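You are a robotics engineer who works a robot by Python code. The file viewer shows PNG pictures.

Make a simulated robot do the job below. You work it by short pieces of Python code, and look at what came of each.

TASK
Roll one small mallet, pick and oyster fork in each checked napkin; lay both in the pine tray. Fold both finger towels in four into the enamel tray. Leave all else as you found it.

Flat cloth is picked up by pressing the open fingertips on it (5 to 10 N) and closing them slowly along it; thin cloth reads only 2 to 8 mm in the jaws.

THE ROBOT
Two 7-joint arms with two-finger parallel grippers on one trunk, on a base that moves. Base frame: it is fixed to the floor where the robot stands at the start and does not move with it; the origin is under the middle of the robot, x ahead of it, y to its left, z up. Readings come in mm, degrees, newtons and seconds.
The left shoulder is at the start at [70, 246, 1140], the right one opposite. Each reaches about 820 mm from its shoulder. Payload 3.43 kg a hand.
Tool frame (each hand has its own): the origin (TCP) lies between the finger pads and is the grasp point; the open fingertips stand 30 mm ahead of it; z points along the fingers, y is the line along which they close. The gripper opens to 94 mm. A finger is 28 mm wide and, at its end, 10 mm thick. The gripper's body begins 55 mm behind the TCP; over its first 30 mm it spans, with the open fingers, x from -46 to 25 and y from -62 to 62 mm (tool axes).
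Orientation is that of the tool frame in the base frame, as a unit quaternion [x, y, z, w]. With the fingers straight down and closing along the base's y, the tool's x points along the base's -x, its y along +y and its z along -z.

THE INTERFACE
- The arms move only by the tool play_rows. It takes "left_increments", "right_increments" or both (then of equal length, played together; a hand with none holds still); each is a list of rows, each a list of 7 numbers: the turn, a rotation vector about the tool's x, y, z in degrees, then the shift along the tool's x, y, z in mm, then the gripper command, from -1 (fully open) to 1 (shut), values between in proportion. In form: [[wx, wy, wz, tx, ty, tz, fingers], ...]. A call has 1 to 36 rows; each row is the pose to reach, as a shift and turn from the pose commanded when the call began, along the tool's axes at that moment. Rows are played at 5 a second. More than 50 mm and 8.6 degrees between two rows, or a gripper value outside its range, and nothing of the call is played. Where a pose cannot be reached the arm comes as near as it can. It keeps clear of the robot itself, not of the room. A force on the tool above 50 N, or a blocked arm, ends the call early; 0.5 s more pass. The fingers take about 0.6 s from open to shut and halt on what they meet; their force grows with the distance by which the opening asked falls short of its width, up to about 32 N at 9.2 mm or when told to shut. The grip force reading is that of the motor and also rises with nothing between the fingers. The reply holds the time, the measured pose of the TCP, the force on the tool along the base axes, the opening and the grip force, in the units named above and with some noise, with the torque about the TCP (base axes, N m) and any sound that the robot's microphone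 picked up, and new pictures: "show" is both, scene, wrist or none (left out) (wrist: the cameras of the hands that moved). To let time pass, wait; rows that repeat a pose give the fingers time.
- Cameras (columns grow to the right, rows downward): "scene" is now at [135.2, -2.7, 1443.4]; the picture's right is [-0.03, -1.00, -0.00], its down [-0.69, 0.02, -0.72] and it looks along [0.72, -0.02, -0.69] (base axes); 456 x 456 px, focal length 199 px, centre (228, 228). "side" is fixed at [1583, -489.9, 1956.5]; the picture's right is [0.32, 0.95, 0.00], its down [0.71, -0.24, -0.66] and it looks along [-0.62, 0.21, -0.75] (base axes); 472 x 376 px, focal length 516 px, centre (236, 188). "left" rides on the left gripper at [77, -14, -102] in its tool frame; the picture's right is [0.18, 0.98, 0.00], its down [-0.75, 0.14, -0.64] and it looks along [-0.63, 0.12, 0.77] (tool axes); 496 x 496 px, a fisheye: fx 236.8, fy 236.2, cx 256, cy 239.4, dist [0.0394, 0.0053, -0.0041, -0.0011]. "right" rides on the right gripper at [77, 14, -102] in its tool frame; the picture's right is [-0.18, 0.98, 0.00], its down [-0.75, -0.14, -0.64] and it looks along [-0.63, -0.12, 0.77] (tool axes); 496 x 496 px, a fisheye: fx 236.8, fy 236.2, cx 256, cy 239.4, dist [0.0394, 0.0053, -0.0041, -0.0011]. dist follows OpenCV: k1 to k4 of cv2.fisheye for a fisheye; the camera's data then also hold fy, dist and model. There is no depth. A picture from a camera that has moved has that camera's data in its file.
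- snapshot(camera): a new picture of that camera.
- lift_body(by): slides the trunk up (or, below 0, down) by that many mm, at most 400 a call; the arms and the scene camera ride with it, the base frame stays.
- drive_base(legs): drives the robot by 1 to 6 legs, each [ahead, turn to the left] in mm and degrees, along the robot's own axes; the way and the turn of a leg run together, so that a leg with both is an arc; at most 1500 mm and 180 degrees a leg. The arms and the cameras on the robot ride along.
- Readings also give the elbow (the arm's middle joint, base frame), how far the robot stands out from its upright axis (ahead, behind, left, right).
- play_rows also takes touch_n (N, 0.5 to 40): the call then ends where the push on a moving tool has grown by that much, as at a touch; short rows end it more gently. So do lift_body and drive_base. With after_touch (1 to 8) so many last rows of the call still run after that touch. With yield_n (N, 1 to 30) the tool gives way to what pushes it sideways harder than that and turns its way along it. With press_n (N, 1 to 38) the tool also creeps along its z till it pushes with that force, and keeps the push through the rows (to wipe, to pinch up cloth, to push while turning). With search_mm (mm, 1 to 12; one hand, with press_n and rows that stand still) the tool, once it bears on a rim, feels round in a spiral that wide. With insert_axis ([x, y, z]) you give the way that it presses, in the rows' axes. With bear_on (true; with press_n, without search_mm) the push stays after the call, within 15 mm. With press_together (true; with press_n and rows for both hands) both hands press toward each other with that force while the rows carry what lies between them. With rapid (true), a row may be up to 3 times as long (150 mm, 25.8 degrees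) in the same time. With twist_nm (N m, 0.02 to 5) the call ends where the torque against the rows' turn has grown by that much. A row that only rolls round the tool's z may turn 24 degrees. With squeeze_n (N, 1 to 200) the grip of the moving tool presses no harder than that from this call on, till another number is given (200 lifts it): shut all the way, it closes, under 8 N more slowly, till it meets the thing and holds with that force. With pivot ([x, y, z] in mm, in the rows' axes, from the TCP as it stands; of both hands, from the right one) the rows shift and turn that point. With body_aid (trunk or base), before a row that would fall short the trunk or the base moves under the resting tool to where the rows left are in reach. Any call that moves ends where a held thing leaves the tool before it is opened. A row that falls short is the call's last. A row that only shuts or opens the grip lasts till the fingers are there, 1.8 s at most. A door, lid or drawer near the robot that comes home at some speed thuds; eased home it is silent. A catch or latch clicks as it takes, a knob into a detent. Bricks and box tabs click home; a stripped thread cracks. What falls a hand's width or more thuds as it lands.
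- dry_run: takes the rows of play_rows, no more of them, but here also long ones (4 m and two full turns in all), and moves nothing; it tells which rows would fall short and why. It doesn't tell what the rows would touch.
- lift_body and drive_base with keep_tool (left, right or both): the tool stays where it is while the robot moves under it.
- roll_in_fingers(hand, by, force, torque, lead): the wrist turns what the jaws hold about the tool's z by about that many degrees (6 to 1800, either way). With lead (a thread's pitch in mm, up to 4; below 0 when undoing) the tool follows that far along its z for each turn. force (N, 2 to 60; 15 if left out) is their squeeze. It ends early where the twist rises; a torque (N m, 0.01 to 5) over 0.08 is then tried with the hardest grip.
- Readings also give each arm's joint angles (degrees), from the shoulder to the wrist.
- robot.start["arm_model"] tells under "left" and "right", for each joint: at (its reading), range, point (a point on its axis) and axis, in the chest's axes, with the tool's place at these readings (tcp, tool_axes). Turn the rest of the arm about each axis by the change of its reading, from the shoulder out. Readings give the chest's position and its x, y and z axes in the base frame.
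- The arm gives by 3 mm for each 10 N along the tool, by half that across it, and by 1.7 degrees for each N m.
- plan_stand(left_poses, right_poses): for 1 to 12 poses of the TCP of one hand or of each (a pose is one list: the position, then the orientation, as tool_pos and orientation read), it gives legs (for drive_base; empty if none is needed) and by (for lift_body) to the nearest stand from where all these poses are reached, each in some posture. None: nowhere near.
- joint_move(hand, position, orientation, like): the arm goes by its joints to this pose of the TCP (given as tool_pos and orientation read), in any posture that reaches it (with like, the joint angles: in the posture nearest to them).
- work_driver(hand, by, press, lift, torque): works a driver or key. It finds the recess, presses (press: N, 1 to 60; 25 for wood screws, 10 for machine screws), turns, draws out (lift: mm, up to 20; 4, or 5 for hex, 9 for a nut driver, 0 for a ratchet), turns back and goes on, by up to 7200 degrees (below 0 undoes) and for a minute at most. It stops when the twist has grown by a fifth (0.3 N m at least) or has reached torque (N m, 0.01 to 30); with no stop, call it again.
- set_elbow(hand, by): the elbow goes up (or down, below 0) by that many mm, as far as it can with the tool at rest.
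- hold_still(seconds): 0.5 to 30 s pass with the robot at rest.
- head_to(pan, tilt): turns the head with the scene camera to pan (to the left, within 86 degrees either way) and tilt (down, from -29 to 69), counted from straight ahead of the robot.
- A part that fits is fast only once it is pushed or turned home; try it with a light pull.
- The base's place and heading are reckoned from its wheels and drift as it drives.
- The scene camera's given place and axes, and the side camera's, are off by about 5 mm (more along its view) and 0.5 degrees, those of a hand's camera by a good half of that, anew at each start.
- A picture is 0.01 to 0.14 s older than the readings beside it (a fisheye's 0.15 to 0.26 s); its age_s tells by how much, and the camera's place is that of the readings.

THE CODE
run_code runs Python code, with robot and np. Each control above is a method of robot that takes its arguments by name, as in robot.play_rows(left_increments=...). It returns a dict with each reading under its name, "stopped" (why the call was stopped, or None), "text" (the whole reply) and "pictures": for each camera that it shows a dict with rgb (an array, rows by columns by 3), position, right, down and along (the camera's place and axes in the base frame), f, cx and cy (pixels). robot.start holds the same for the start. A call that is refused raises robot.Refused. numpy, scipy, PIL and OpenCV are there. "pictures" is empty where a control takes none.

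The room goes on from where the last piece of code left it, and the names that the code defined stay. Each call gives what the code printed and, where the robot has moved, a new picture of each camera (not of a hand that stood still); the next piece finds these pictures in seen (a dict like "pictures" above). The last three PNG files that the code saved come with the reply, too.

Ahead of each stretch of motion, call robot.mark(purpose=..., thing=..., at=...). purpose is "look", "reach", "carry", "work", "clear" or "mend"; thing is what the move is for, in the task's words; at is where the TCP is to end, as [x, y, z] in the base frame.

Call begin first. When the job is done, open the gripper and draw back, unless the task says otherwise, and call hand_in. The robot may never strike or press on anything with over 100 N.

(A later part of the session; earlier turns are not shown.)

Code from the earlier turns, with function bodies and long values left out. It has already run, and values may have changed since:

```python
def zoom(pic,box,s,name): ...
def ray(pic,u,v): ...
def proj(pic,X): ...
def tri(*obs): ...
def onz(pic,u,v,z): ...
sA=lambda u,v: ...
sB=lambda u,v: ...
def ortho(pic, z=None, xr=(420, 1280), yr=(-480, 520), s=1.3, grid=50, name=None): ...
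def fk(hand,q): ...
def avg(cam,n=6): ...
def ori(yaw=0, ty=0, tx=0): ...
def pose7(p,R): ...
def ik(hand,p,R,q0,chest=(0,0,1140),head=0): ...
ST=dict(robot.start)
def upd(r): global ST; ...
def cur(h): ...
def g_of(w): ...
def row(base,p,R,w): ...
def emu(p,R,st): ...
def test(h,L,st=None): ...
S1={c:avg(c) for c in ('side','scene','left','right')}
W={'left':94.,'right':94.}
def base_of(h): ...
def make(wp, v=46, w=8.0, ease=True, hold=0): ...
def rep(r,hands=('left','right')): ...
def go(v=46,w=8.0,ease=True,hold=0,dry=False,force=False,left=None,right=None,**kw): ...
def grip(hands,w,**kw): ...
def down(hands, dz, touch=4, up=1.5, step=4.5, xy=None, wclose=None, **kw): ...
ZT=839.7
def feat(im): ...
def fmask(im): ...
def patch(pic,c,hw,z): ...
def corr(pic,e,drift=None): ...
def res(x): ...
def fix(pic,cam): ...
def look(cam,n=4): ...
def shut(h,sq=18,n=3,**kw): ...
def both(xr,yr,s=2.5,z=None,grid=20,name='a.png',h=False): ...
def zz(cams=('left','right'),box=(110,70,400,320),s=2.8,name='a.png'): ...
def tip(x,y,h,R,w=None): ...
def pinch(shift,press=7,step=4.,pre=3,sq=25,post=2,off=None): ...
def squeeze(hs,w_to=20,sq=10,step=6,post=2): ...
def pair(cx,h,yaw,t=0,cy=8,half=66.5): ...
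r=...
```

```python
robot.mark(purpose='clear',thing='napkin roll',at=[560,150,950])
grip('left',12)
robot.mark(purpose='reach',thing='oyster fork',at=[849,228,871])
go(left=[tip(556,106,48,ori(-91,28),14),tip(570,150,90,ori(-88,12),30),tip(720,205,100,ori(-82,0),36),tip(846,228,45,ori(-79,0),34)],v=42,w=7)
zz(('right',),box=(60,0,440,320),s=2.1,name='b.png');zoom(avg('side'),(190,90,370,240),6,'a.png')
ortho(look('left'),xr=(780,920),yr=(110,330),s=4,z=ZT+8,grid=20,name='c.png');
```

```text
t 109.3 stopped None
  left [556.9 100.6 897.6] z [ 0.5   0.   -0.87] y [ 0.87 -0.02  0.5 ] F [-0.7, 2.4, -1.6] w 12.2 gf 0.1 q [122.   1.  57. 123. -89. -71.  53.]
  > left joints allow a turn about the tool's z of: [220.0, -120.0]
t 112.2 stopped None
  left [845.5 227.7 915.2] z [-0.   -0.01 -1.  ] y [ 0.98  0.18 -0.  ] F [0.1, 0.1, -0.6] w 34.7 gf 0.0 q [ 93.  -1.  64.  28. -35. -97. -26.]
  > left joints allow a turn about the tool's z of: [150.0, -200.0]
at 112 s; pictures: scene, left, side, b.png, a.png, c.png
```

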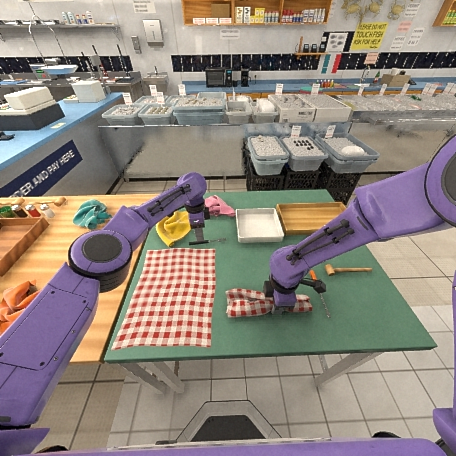

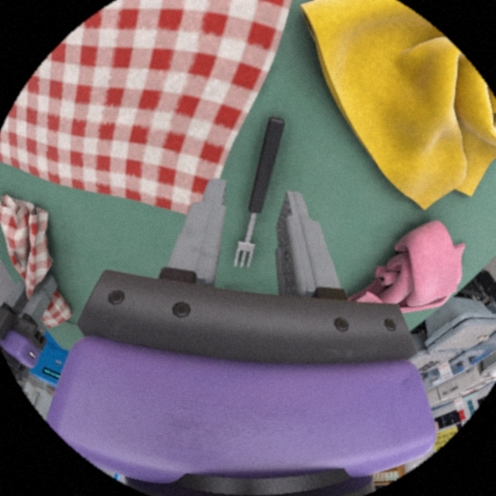

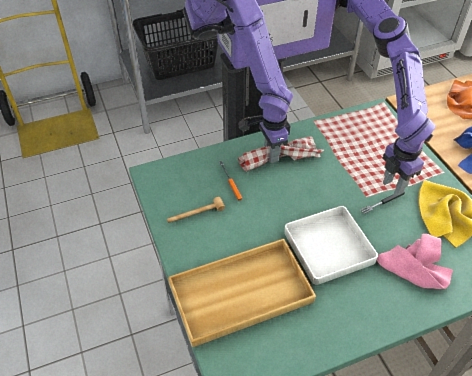

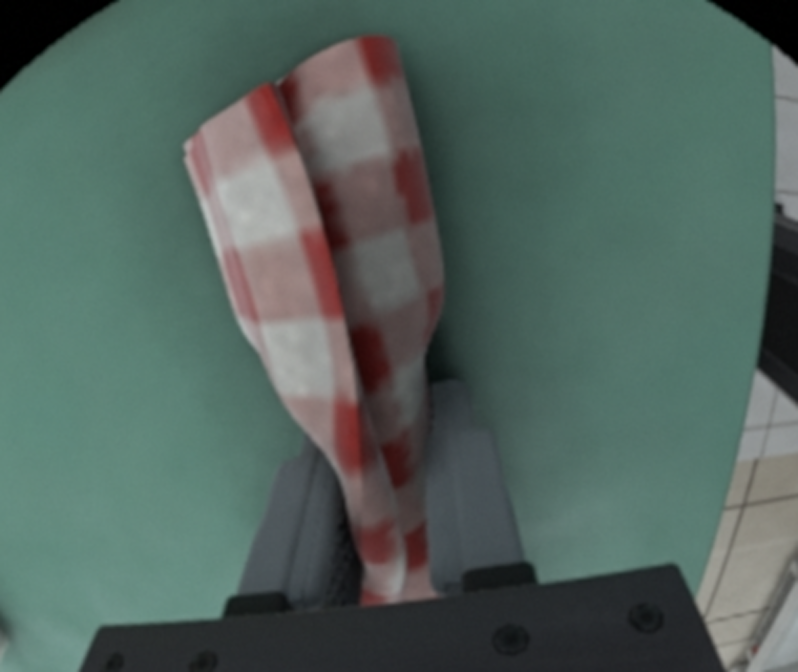

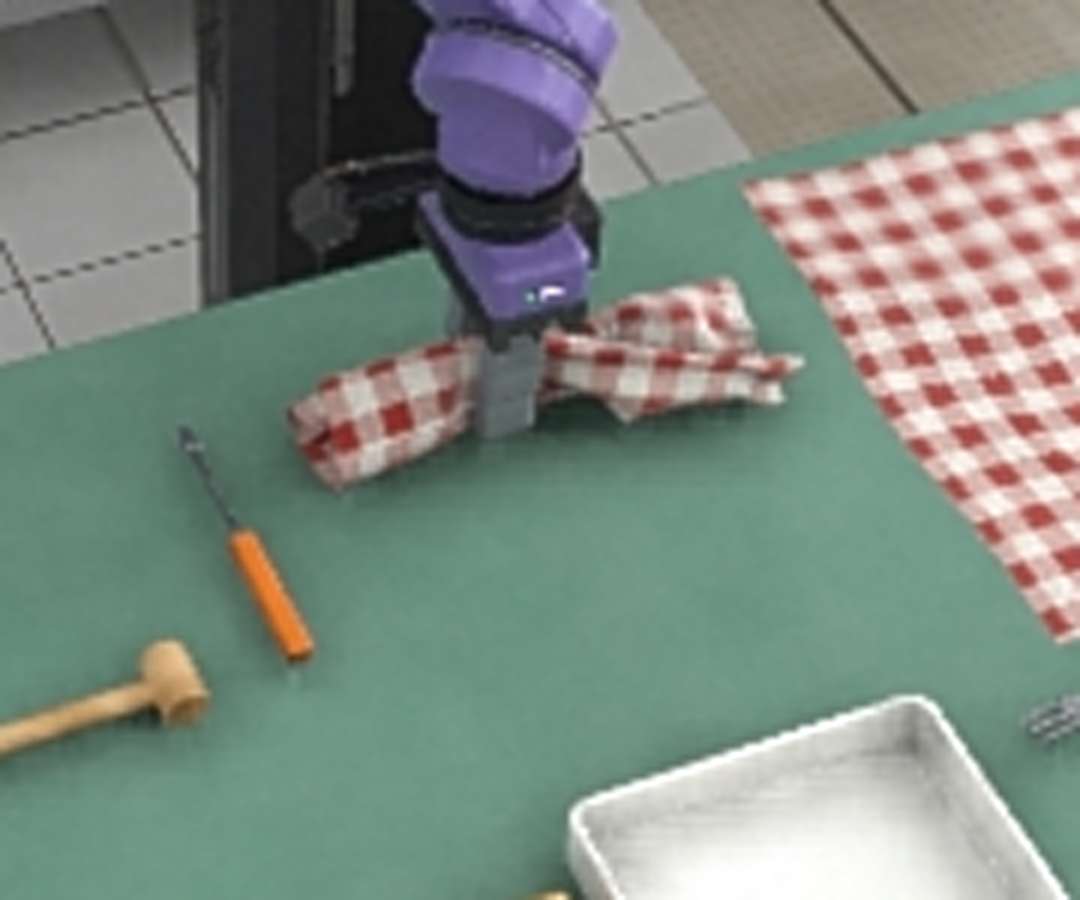

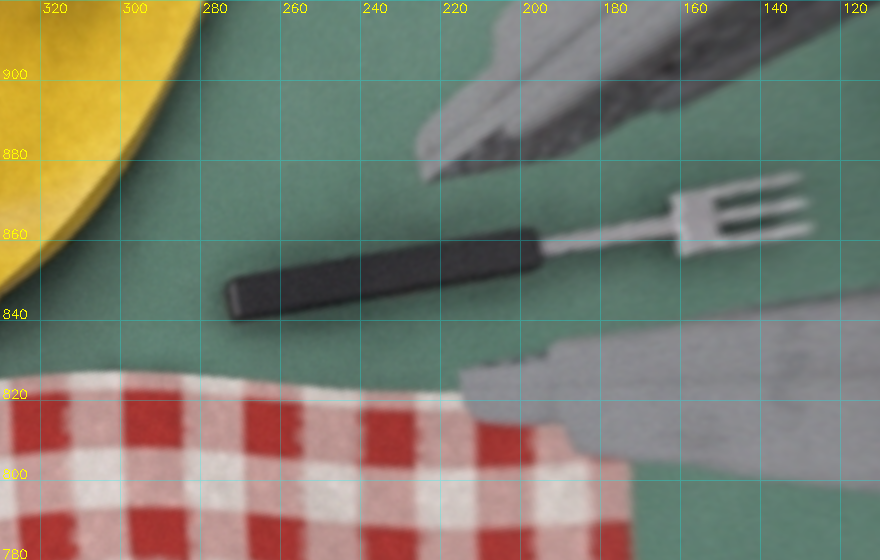

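```python
go(left=[tip(853,222,22,ori(-81),32),tip(853.5,221.5,1.6,ori(-81),30)],v=25)
r=upd(robot.play_rows(left_increments=[[0,0,0,0,0,0,1]],squeeze_n=18));W['left']=0;rep(r,['left'])
go(left=[tip(850,222,35,ori(-78)),tip(750,250,60,ori(0)),tip(615,259,40,ori(92)),tip(601,258,3.3,ori(98))],dry=True)
```

```text
Traceback (most recent call last):
  File "code45", line 2, in <module>
    go(left=[tip(853,222,22,ori(-81),32),tip(853.5,221.5,1.6,ori(-81),30)],v=25)
    ~~^^^^^^^^^^^^^^^^^^^^^^^^^^^^^^^^^^^^^^^^^^^^^^^^^^^^^^^^^^^^^^^^^^^^^^^^^^
  File "code9", line 49, in go
    if 'every row is in reach' not in d and not force: raise Exception(d)
                                                       ^^^^^^^^^^^^^^^^^^
Exception: left hand would fall short: row 2, 3, 4 (row 2: the arm is stretched; short by 9.0 mm and 0.0 degrees; no clear posture reaches the last pose from here; it does with the base 100.0 mm ahead and 0.0 to the left; it does with the tool turned by [5.0, -30.0, 0.0] degrees about the base axes; with body_aid the robot looks for a place from which the rows are in reach)
at 112 s; pictures: scene, side
```

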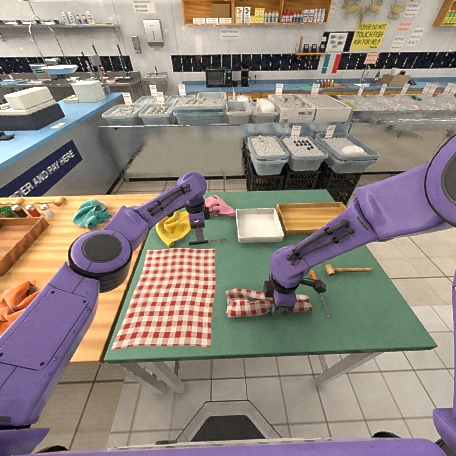

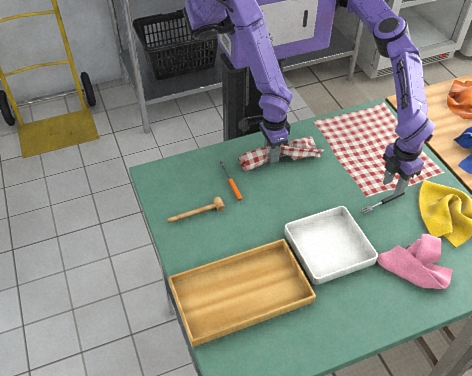

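```python
go(left=[tip(852,222,22,ori(-81,4.5),30),tip(853.3,221.5,3.0,ori(-81,5),27)],v=25)
r=upd(robot.play_rows(left_increments=[[0,0,0,0,0,0,1]],squeeze_n=18));W['left']=0;rep(r,['left'])
go(left=[tip(848,222,35,ori(-78,5)),tip(750,250,60,ori(0,2)),tip(615,259,40,ori(92)),tip(601,258,4,ori(98))],dry=True)
```

```text
t 113.5 stopped None
  left [852.  221.5 872.7] z [ 0.09  0.   -1.  ] y [0.98 0.16 0.09] F [0.1, 0.6, -0.5] w 26.7 gf 0.1 q [ 91.  -1.  60.  32. -42. -84. -29.]
  > left joints allow a turn about the tool's z of: [150.0, -210.0]
t 114.9 stopped None
  left [851.8 221.6 872.4] z [ 0.09  0.01 -1.  ] y [0.98 0.16 0.09] F [0.5, 0.6, 0.0] w 11.2 gf 14.7 q [ 91.  -1.  60.  33. -42. -84. -29.]
  > left joints allow a turn about the tool's z of: [150.0, -210.0]
25 every row is in reach
at 115 s; pictures: scene, left, side
```

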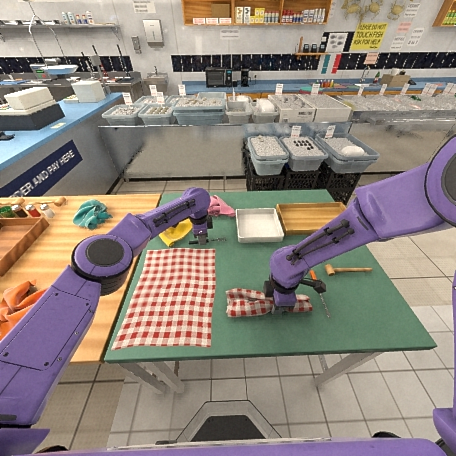

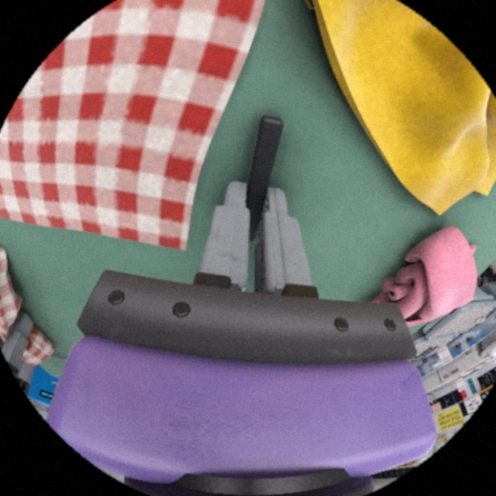

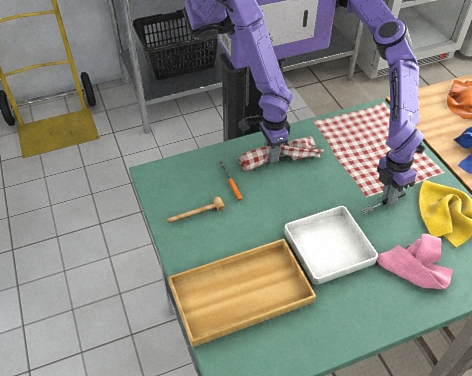

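```python
robot.mark(purpose='carry',thing='oyster fork to the left napkin; first roll toward the pine tray',at=[601,258,874])
go(left=[tip(848,222,35,ori(-78,5)),tip(750,250,60,ori(0,2)),tip(615,259,40,ori(92)),tip(601,258,4,ori(98))],
   right=[tip(592,-28,25,ori(92,1)),tip(690,-130,72,ori(91,12)),tip(830,-270,80,ori(89,28)),tip(865,-292,78,ori(88.5,31))])
grip('left',19)
robot.mark(purpose='clear',thing='oyster fork',at=[520,385,960])
go(left=[tip(601,259,32,ori(98),20),tip(570,330,85,ori(20),30),tip(520,400,95,ori(-40,-8),30)],w=8.3)
zoom(avg('side'),(130,140,370,360),5,'a.png')
```

```text
t 120.5 stopped None
  left [600.6 256.9 872.9] z [ 0.  0. -1.] y [-0.99 -0.14 -0.  ] F [5.1, -2.3, -0.3] w 11.0 gf 19.1 q [140.   1.  21. 116. -21. -33. 146.]
  right [ 847.9 -293.1  943.1] z [ 0.52 -0.   -0.85] y [-0.85  0.03 -0.52] F [-0.2, 0.9, -0.9] w 17.3 gf 5.1 q [133.  35.   6.  81. -32. -26. -77.]
  > left joints allow a turn about the tool's z of: [360.0, -60.0]
  > right joints allow a turn about the tool's z of: [310.0, -120.0]
t 121.1 stopped None
  left [601.4 256.8 872.6] z [ 0.  0. -1.] y [-0.99 -0.14 -0.  ] F [5.1, -1.8, -0.3] w 19.0 gf 0.1 q [140.   1.  21. 116. -21. -33. 146.]
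  > left joints allow a turn about the tool's z of: [360.0, -60.0]
t 125.5 stopped None
  left [523.4 400.8 964. ] z [-0.14 -0.01 -0.99] y [ 0.64  0.77 -0.09] F [1.3, -1.4, -0.1] w 29.1 gf 0.1 q [156.  62.  21. 132. -42. -88.  31.]
  > left joints allow a turn about the tool's z of: [220.0, -230.0]
at 126 s; pictures: scene, right, left, side, a.png
```

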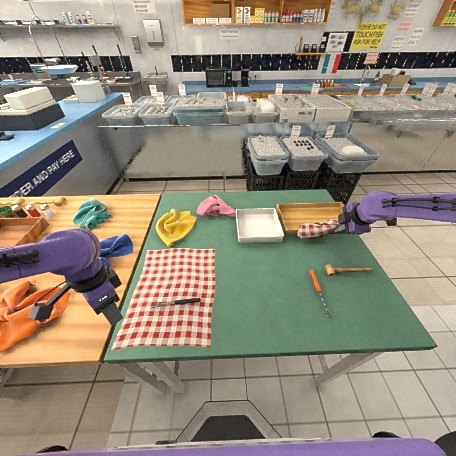

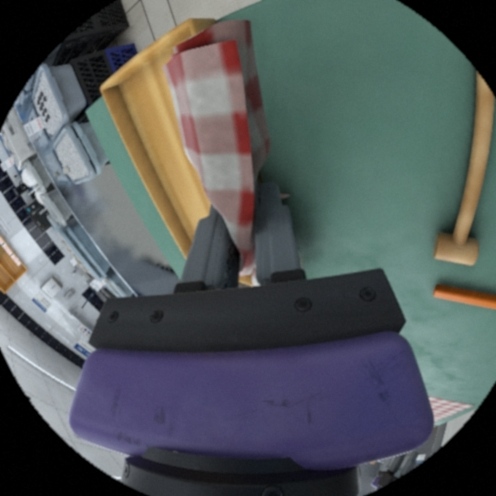

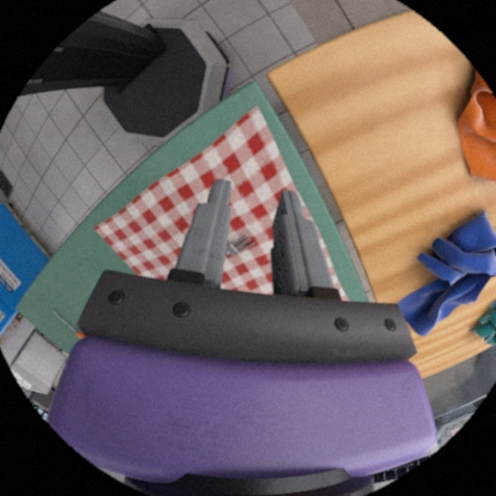

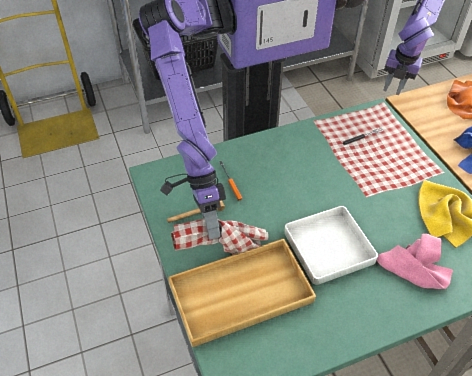

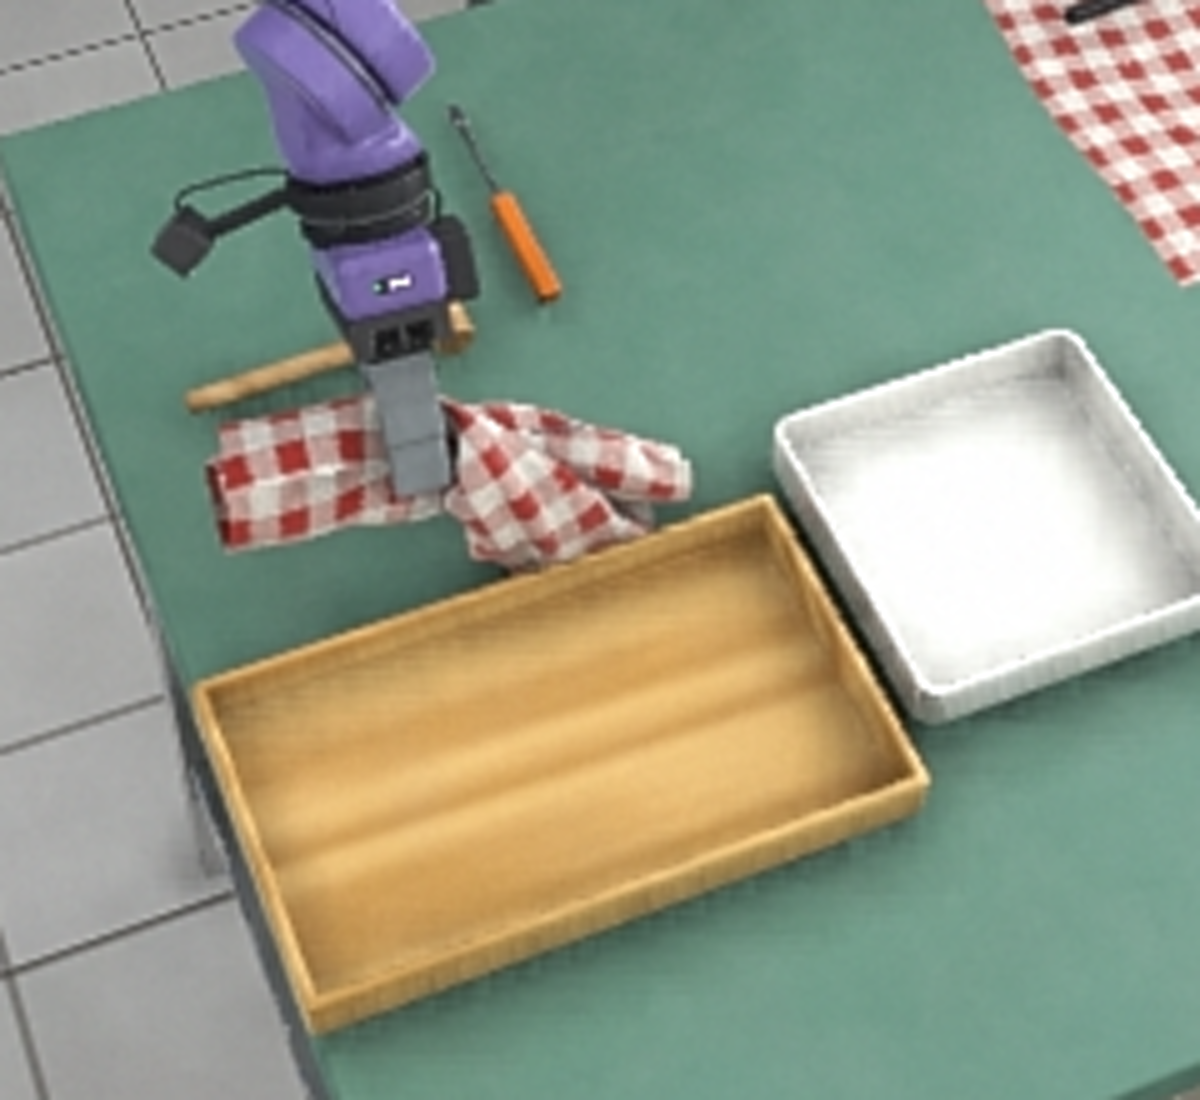

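```python
sd=look('side',6);sc=look('scene',6);rr=look('right',3);l=look('left',3)
zoom(sd,(160,195,290,275),9,'a.png');zoom(sc,(270,195,380,255),11,'b.png');zoom(rr,(80,0,380,300),3.3,'c.png')
```

```text
at 126 s; pictures: a.png, b.png, c.png
```

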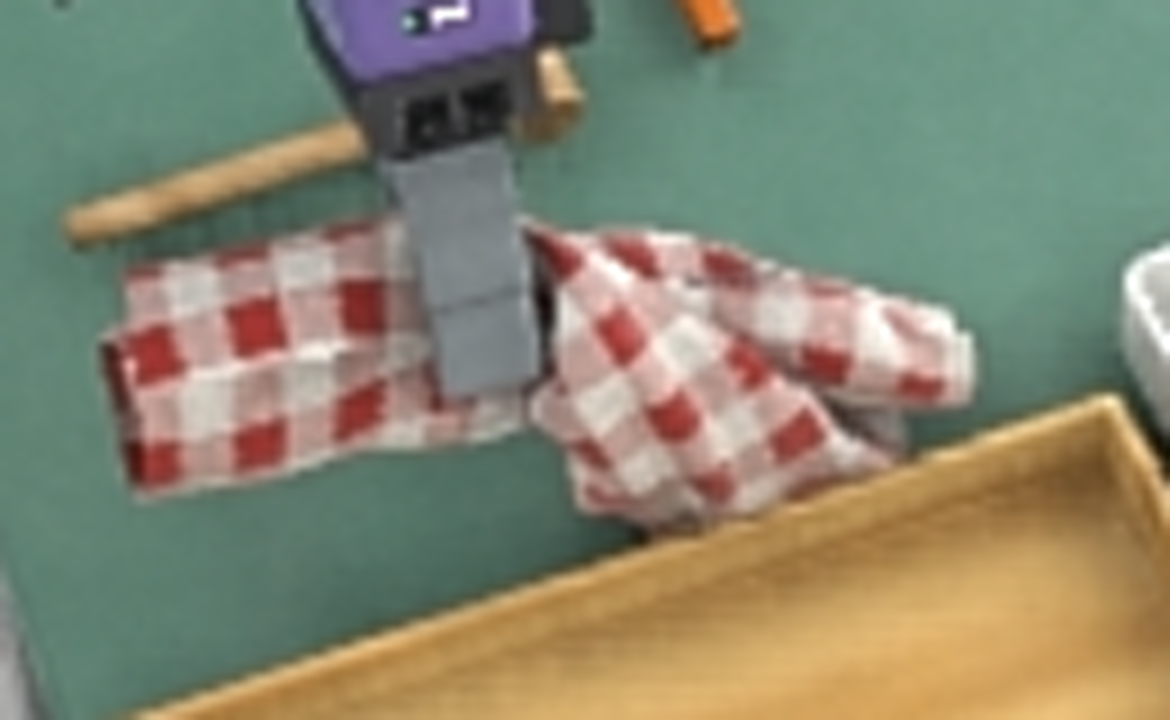

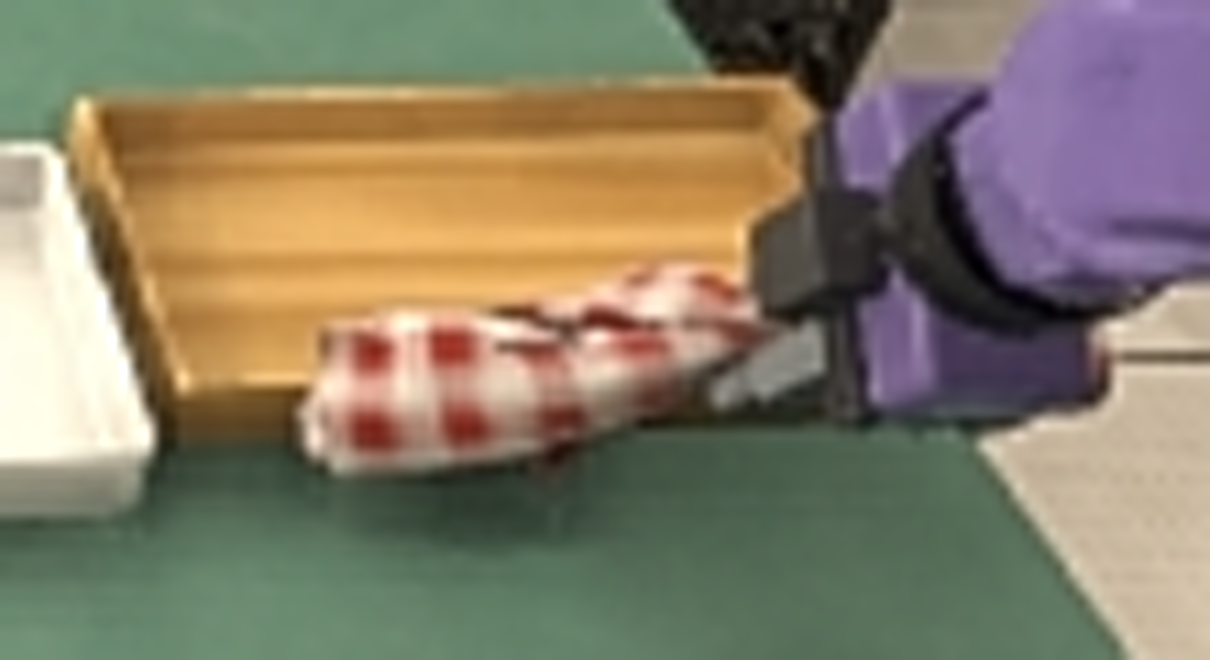

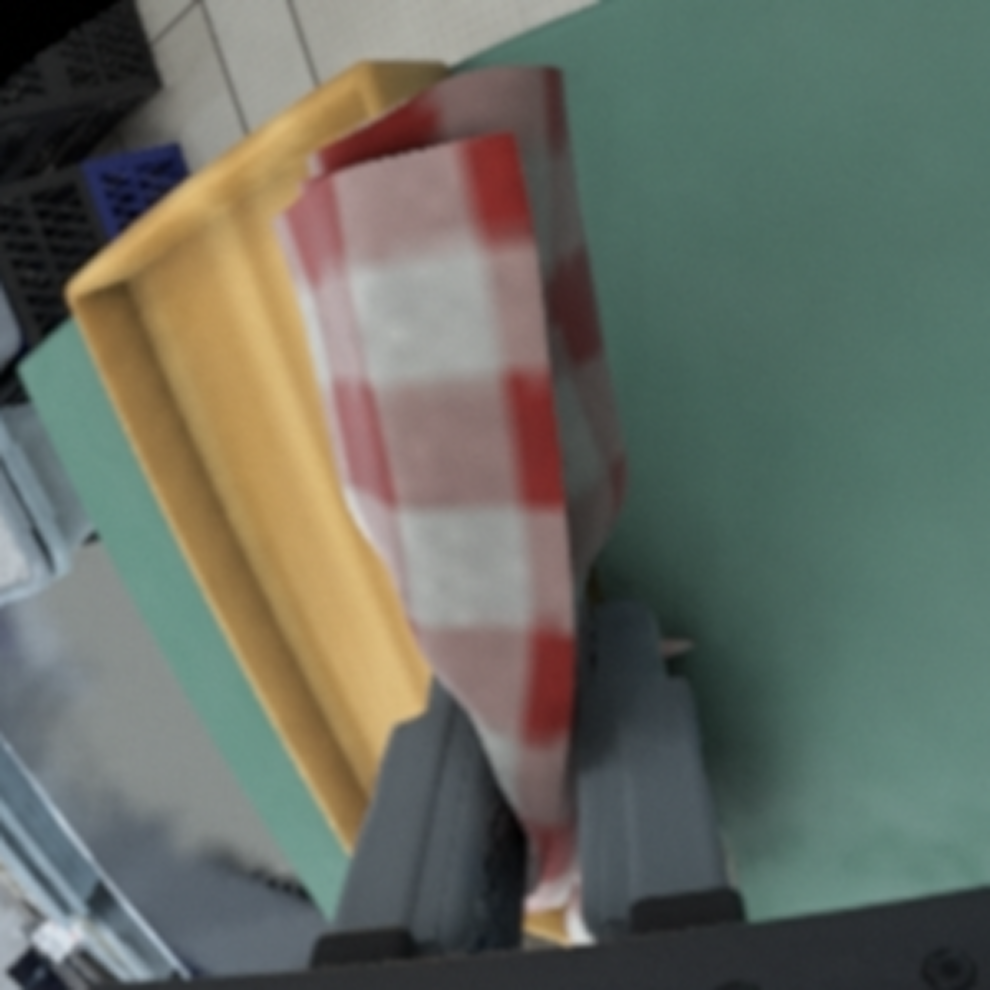

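```python
sd1=fix(S1['side'],'side');sc1=fix(S1['scene'],'scene')
Z=lambda pic,x0,y0,s:(lambda u,v:(pic,x0+(u+.5)/s-.5,y0+(v+.5)/s-.5))
A=Z(sd,130,140,5);B=Z(sc,270,195,11)
print('near-left',tri(A(768,495),B(183,388)),'far-left',tri(A(927,778),B(78,98)),'far-right',tri(A(313,1012),B(790,78)))
A2=Z(sd,160,195,9)
print('left end',tri(A2(970,370),B(310,420)),'hanging corner',tri(A2(650,540),B(548,475)),tri(B(548,475),(rr,80+692/3.3,647/3.3)))
ortho(sd1,z=876,xr=(840,1130),yr=(-450,120),s=2.6,grid=20,name='a.png');
ortho(sc1,z=876,xr=(840,1130),yr=(-450,120),s=2.6,grid=20,name='b.png');
```

```text
near-left (array([ 896.8, -115.4,  868.4]), [0.8, 0.8]) far-left (array([1072.3, -106.1,  867.8]), [0.6, 0.6]) far-right (array([1089.4, -413. ,  865.8]), [1.3, 1.3])
left end (array([ 877. , -153.9,  872.8]), [2.9, 2.9]) hanging corner (array([ 881.3, -251.3,  839.3]), [2.2, 2.2]) (array([ 875.8, -250.9,  843. ]), [1.0, 1.0])
at 126 s; pictures: a.png, b.png
```

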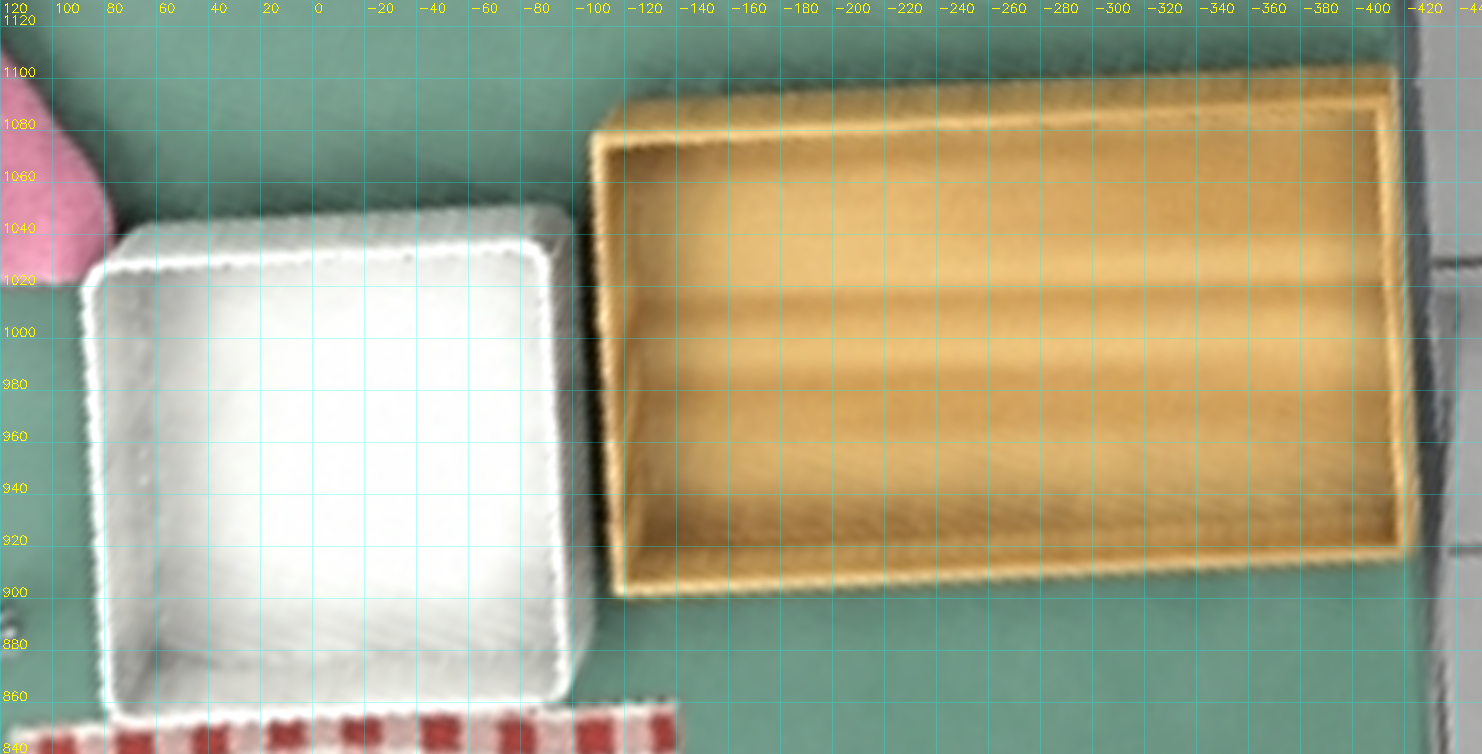

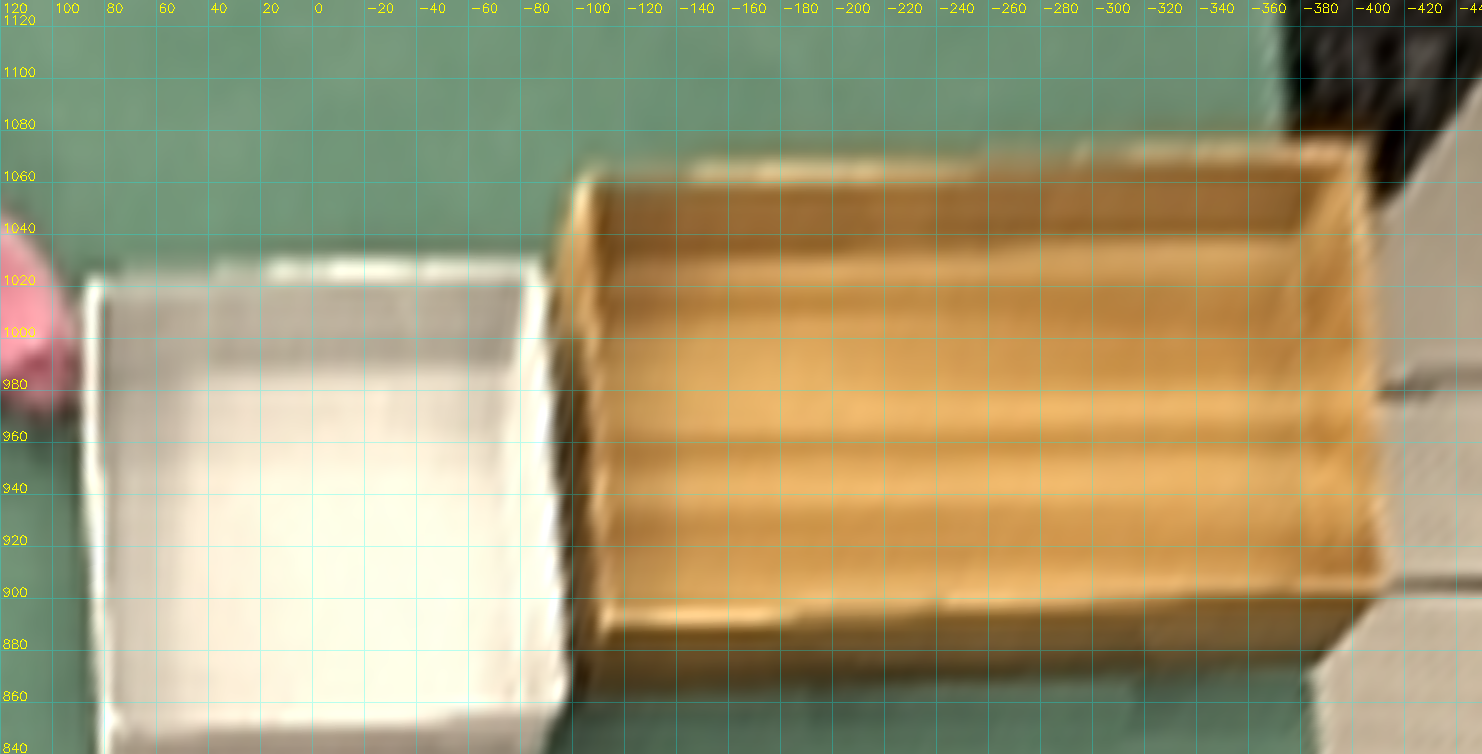

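```python
robot.mark(purpose='mend',thing='first napkin roll: set down to wind its last turn again',at=[625,-30,878])
go(right=[tip(850,-270,108,ori(89,30,8)),tip(790,-110,112,ori(90,26,12)),tip(740,-40,88,ori(91,23,12)),tip(685,-30,45,ori(92,20,8)),tip(650,-30,22,ori(92,20,2))],v=30,w=5)
zoom(avg('side'),(190,110,370,240),6,'a.png');zoom(avg('scene'),(205,255,335,335),9,'b.png')
```

```text
t 129.1 stopped None
  right [639.9 -30.7 891.3] z [ 0.34  0.04 -0.94] y [-0.94 -0.02 -0.34] F [0.4, 0.5, -0.5] w 16.5 gf 7.4 q [150. -11.  11. 127. -23.  -2. -49.]
  > right joints allow a turn about the tool's z of: [190.0, -180.0]
at 129 s; pictures: scene, right, side, a.png, b.png
```

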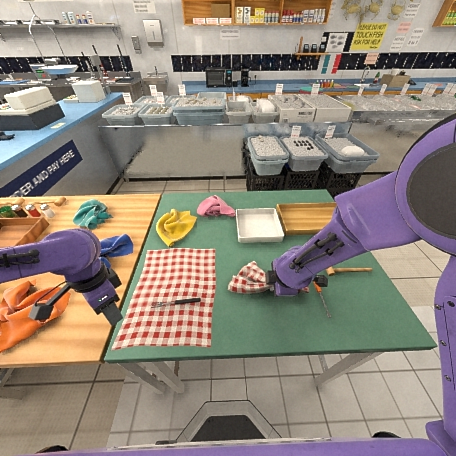

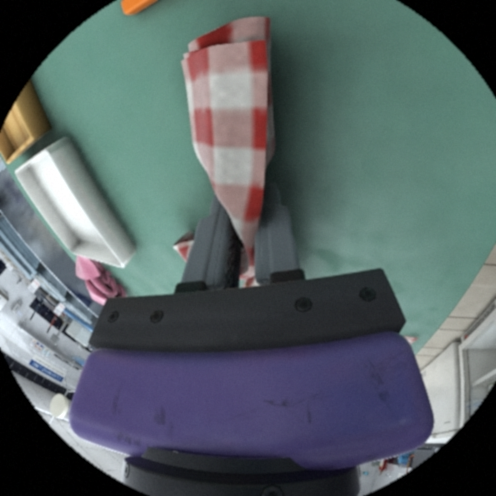

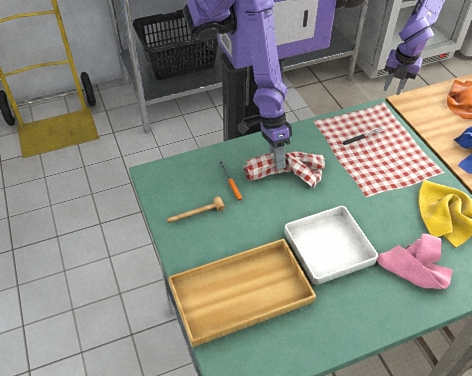

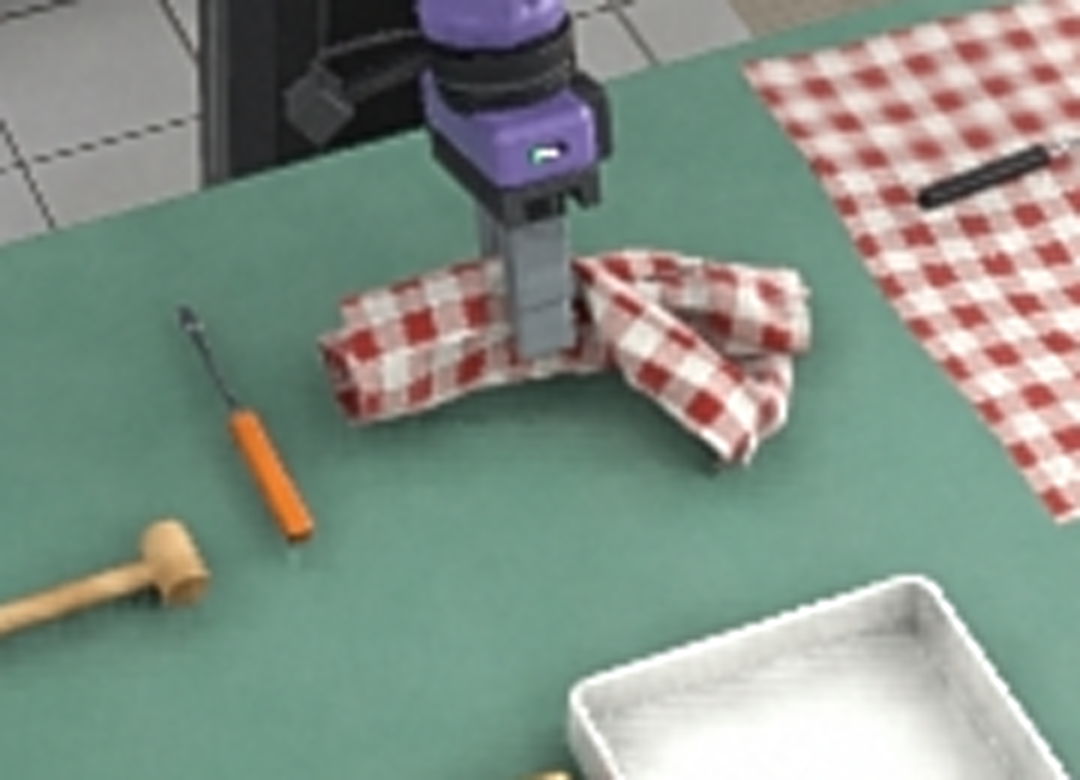

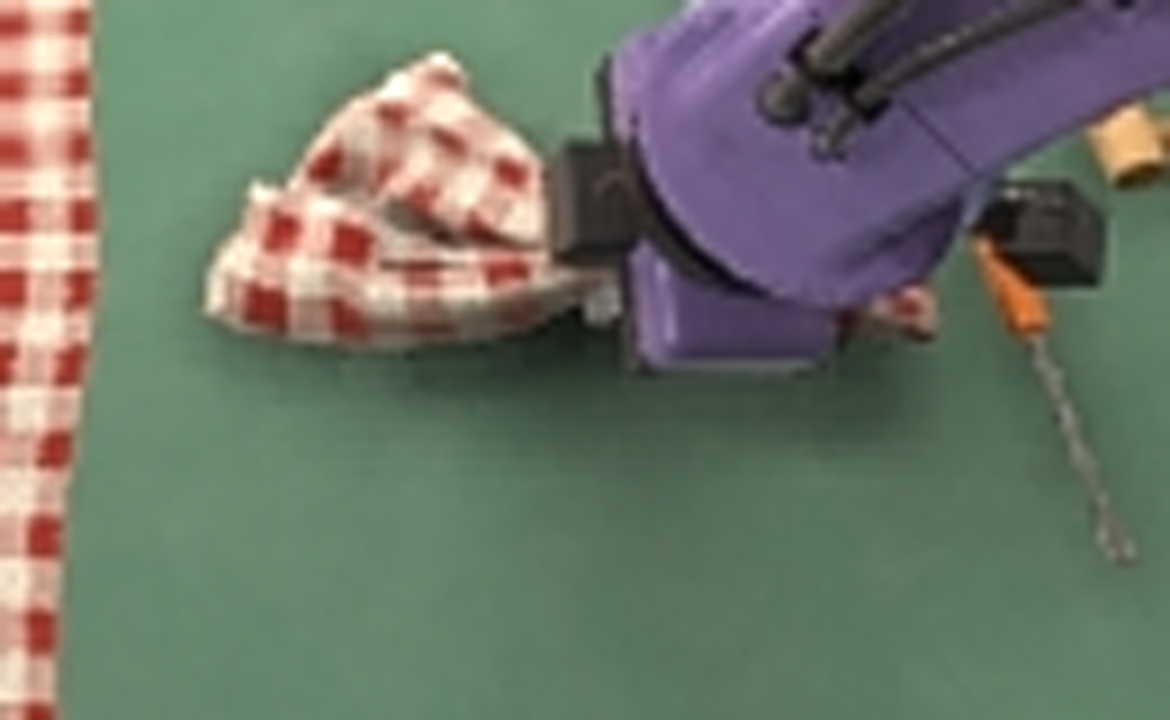

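```python
go(right=[tip(640,-30,9,ori(92,20,0))],v=8,touch_n=3)
p,R=cur('right');t0=p+30*R[:,2];print(t0-[0,0,ZT])
go(right=[tip(t0[0]-6,-30,t0[2]-ZT+5,ori(92,20),44)],ease=False,hold=2,squeeze_n=200)
go(right=[tip(t0[0]-20,-34,t0[2]-ZT+45,ori(92,18),50),tip(640,-85,85,ori(92,4),40)],v=30)
zoom(avg('side'),(190,110,370,240),6,'a.png');both((560,800),(-160,160),s=2.5,z=ZT+12,h=True,name='b.png');zz(('right',),box=(80,40,400,300),s=3,name='c.png')
```

```text
t 132.0 stopped stopped in row 4 (right hand): the force on the tool changed by as much as was asked; the commanded pose now lies on the row's line, as far along as the tool got
  right [633.  -30.6 882.6] z [ 0.34  0.01 -0.94] y [-0.94 -0.03 -0.34] F [-0.3, 0.2, 0.4] w 16.6 gf 7.9 q [143.   7.  19. 128. -91. -23.  18.]
  > right joints allow a turn about the tool's z of: [320.0, -190.0]
  > stopped in row 4 (right hand): the force on the tool changed by as much as was asked; the commanded pose now lies on the row's line, as far along as the tool got
[643.31840405 -30.39513375  14.73107088]
t 132.9 stopped None
  right [627.3 -30.  886.7] z [ 0.34 -0.   -0.94] y [-0.94 -0.04 -0.34] F [0.1, 0.2, -0.1] w 43.8 gf 0.0 q [145.   6.  19. 129. -90. -23.  19.]
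  > right joints allow a turn about the tool's z of: [280.0, -190.0]
t 134.8 stopped None
  right [638.  -84.8 955.1] z [ 0.06  0.   -1.  ] y [-1.   -0.04 -0.06] F [-0.2, 0.1, -0.2] w 38.9 gf 0.0 q [148.  31.  22. 120. -41. -56. -28.]
  > right joints allow a turn about the tool's z of: [220.0, -170.0]
at 135 s; pictures: scene, right, side, a.png, b.png, c.png
```

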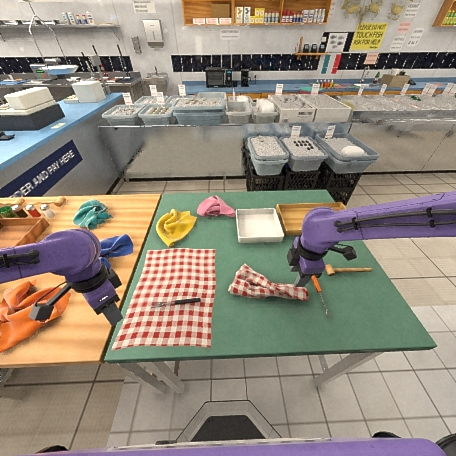

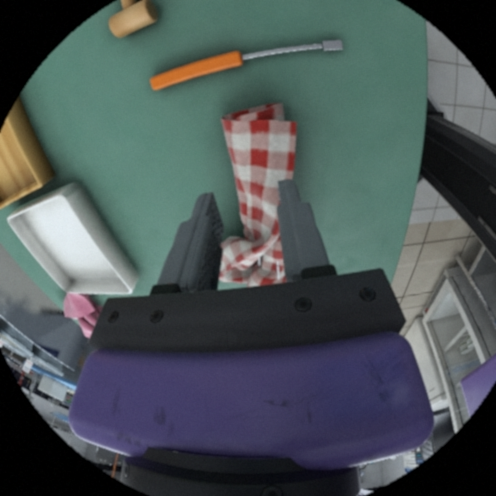

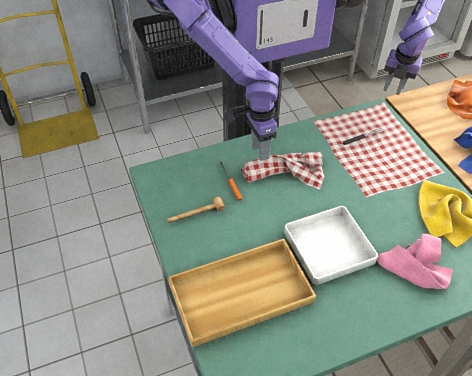

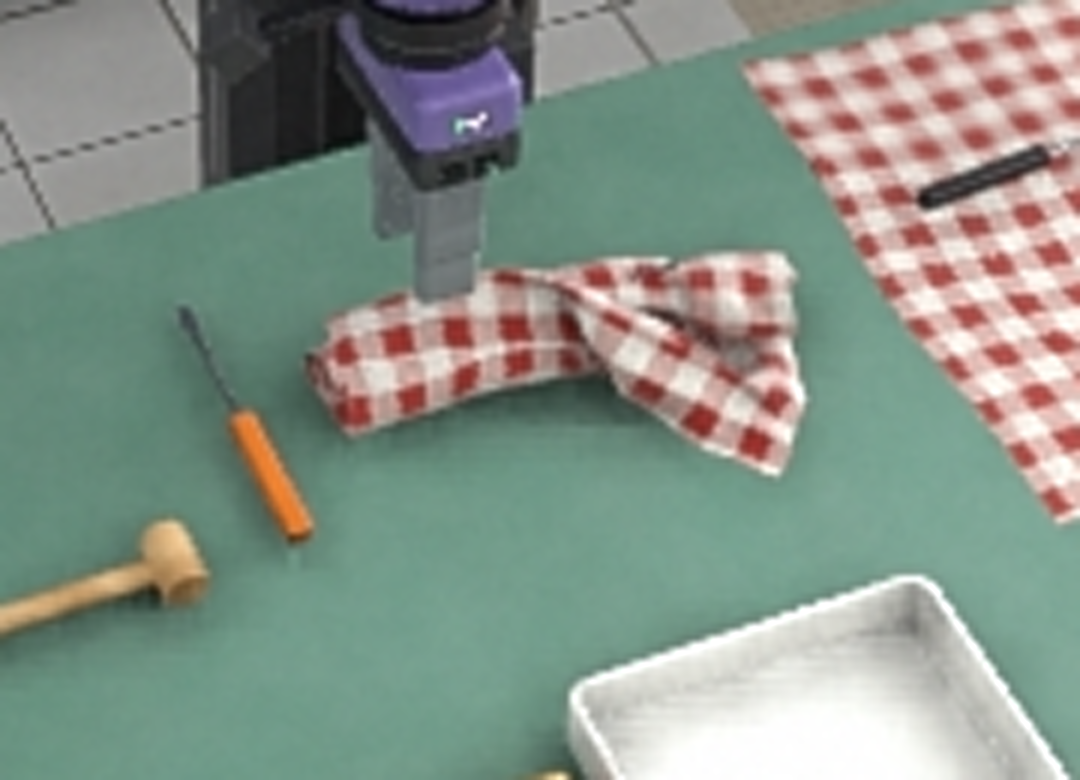

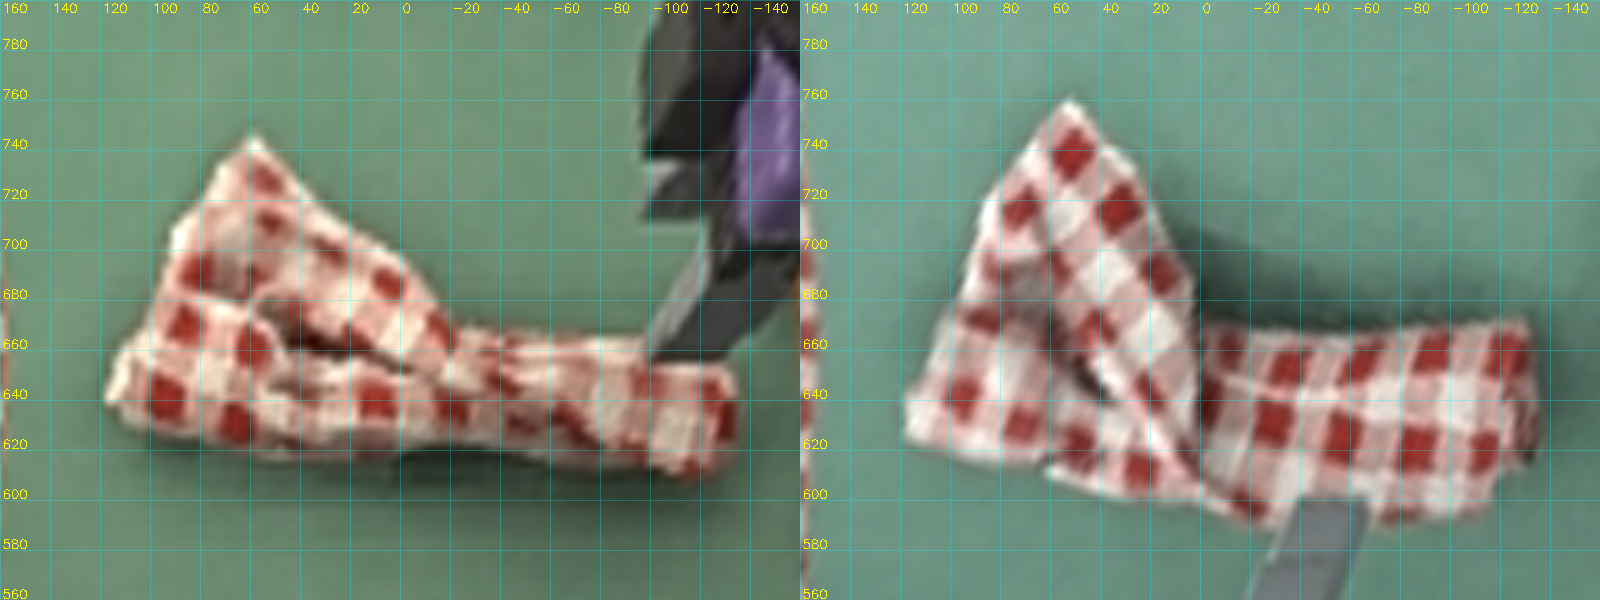

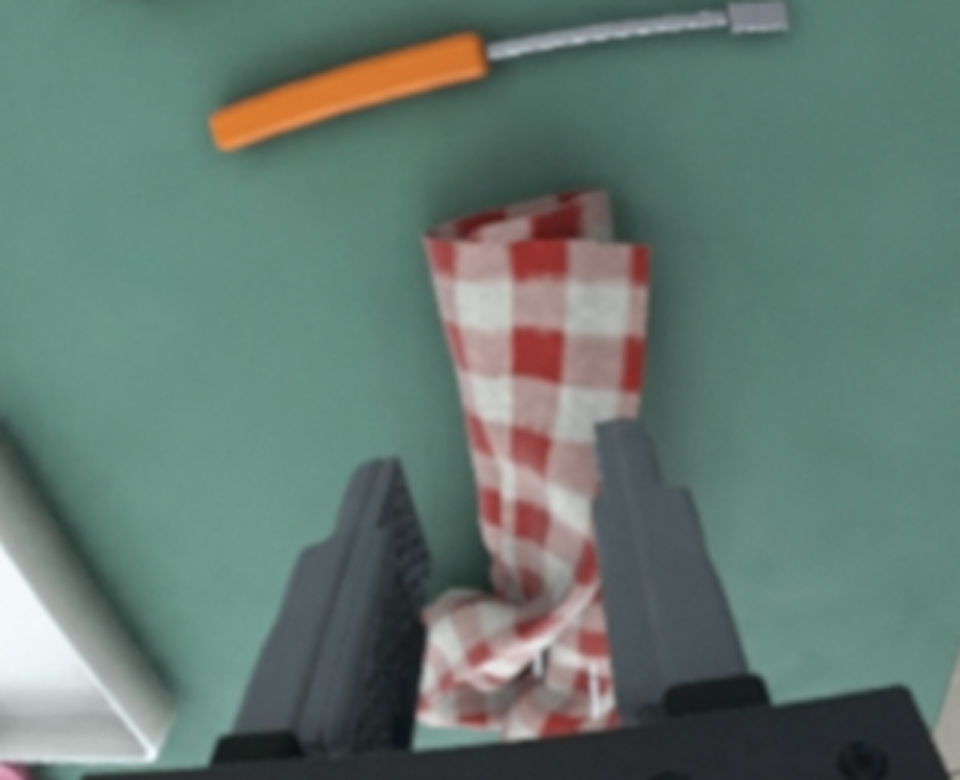

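```python
rr=look('right',6)
robot.mark(purpose='mend',thing='first napkin roll: reach its loose corner',at=[720,60,930])
go(left=[tip(600,250,105,ori(-70,-2),30),tip(690,70,85,ori(-95,0),34)],v=44)
l=look('left',6)
zoom(rr,(200,200,310,300),9,'a.png');zoom(l,(90,60,360,300),4.5,'b.png')
```

```text
t 137.7 stopped None
  left [690.1  69.4 954.3] z [-0.01  0.   -1.  ] y [ 1.   -0.09 -0.01] F [-0.1, 0.1, 0.2] w 32.2 gf 0.0 q [112.  -1.  62.  74. -35. -85.  -9.]
  > left joints allow a turn about the tool's z of: [190.0, -150.0]
at 138 s; pictures: scene, left, side, a.png, b.png
```

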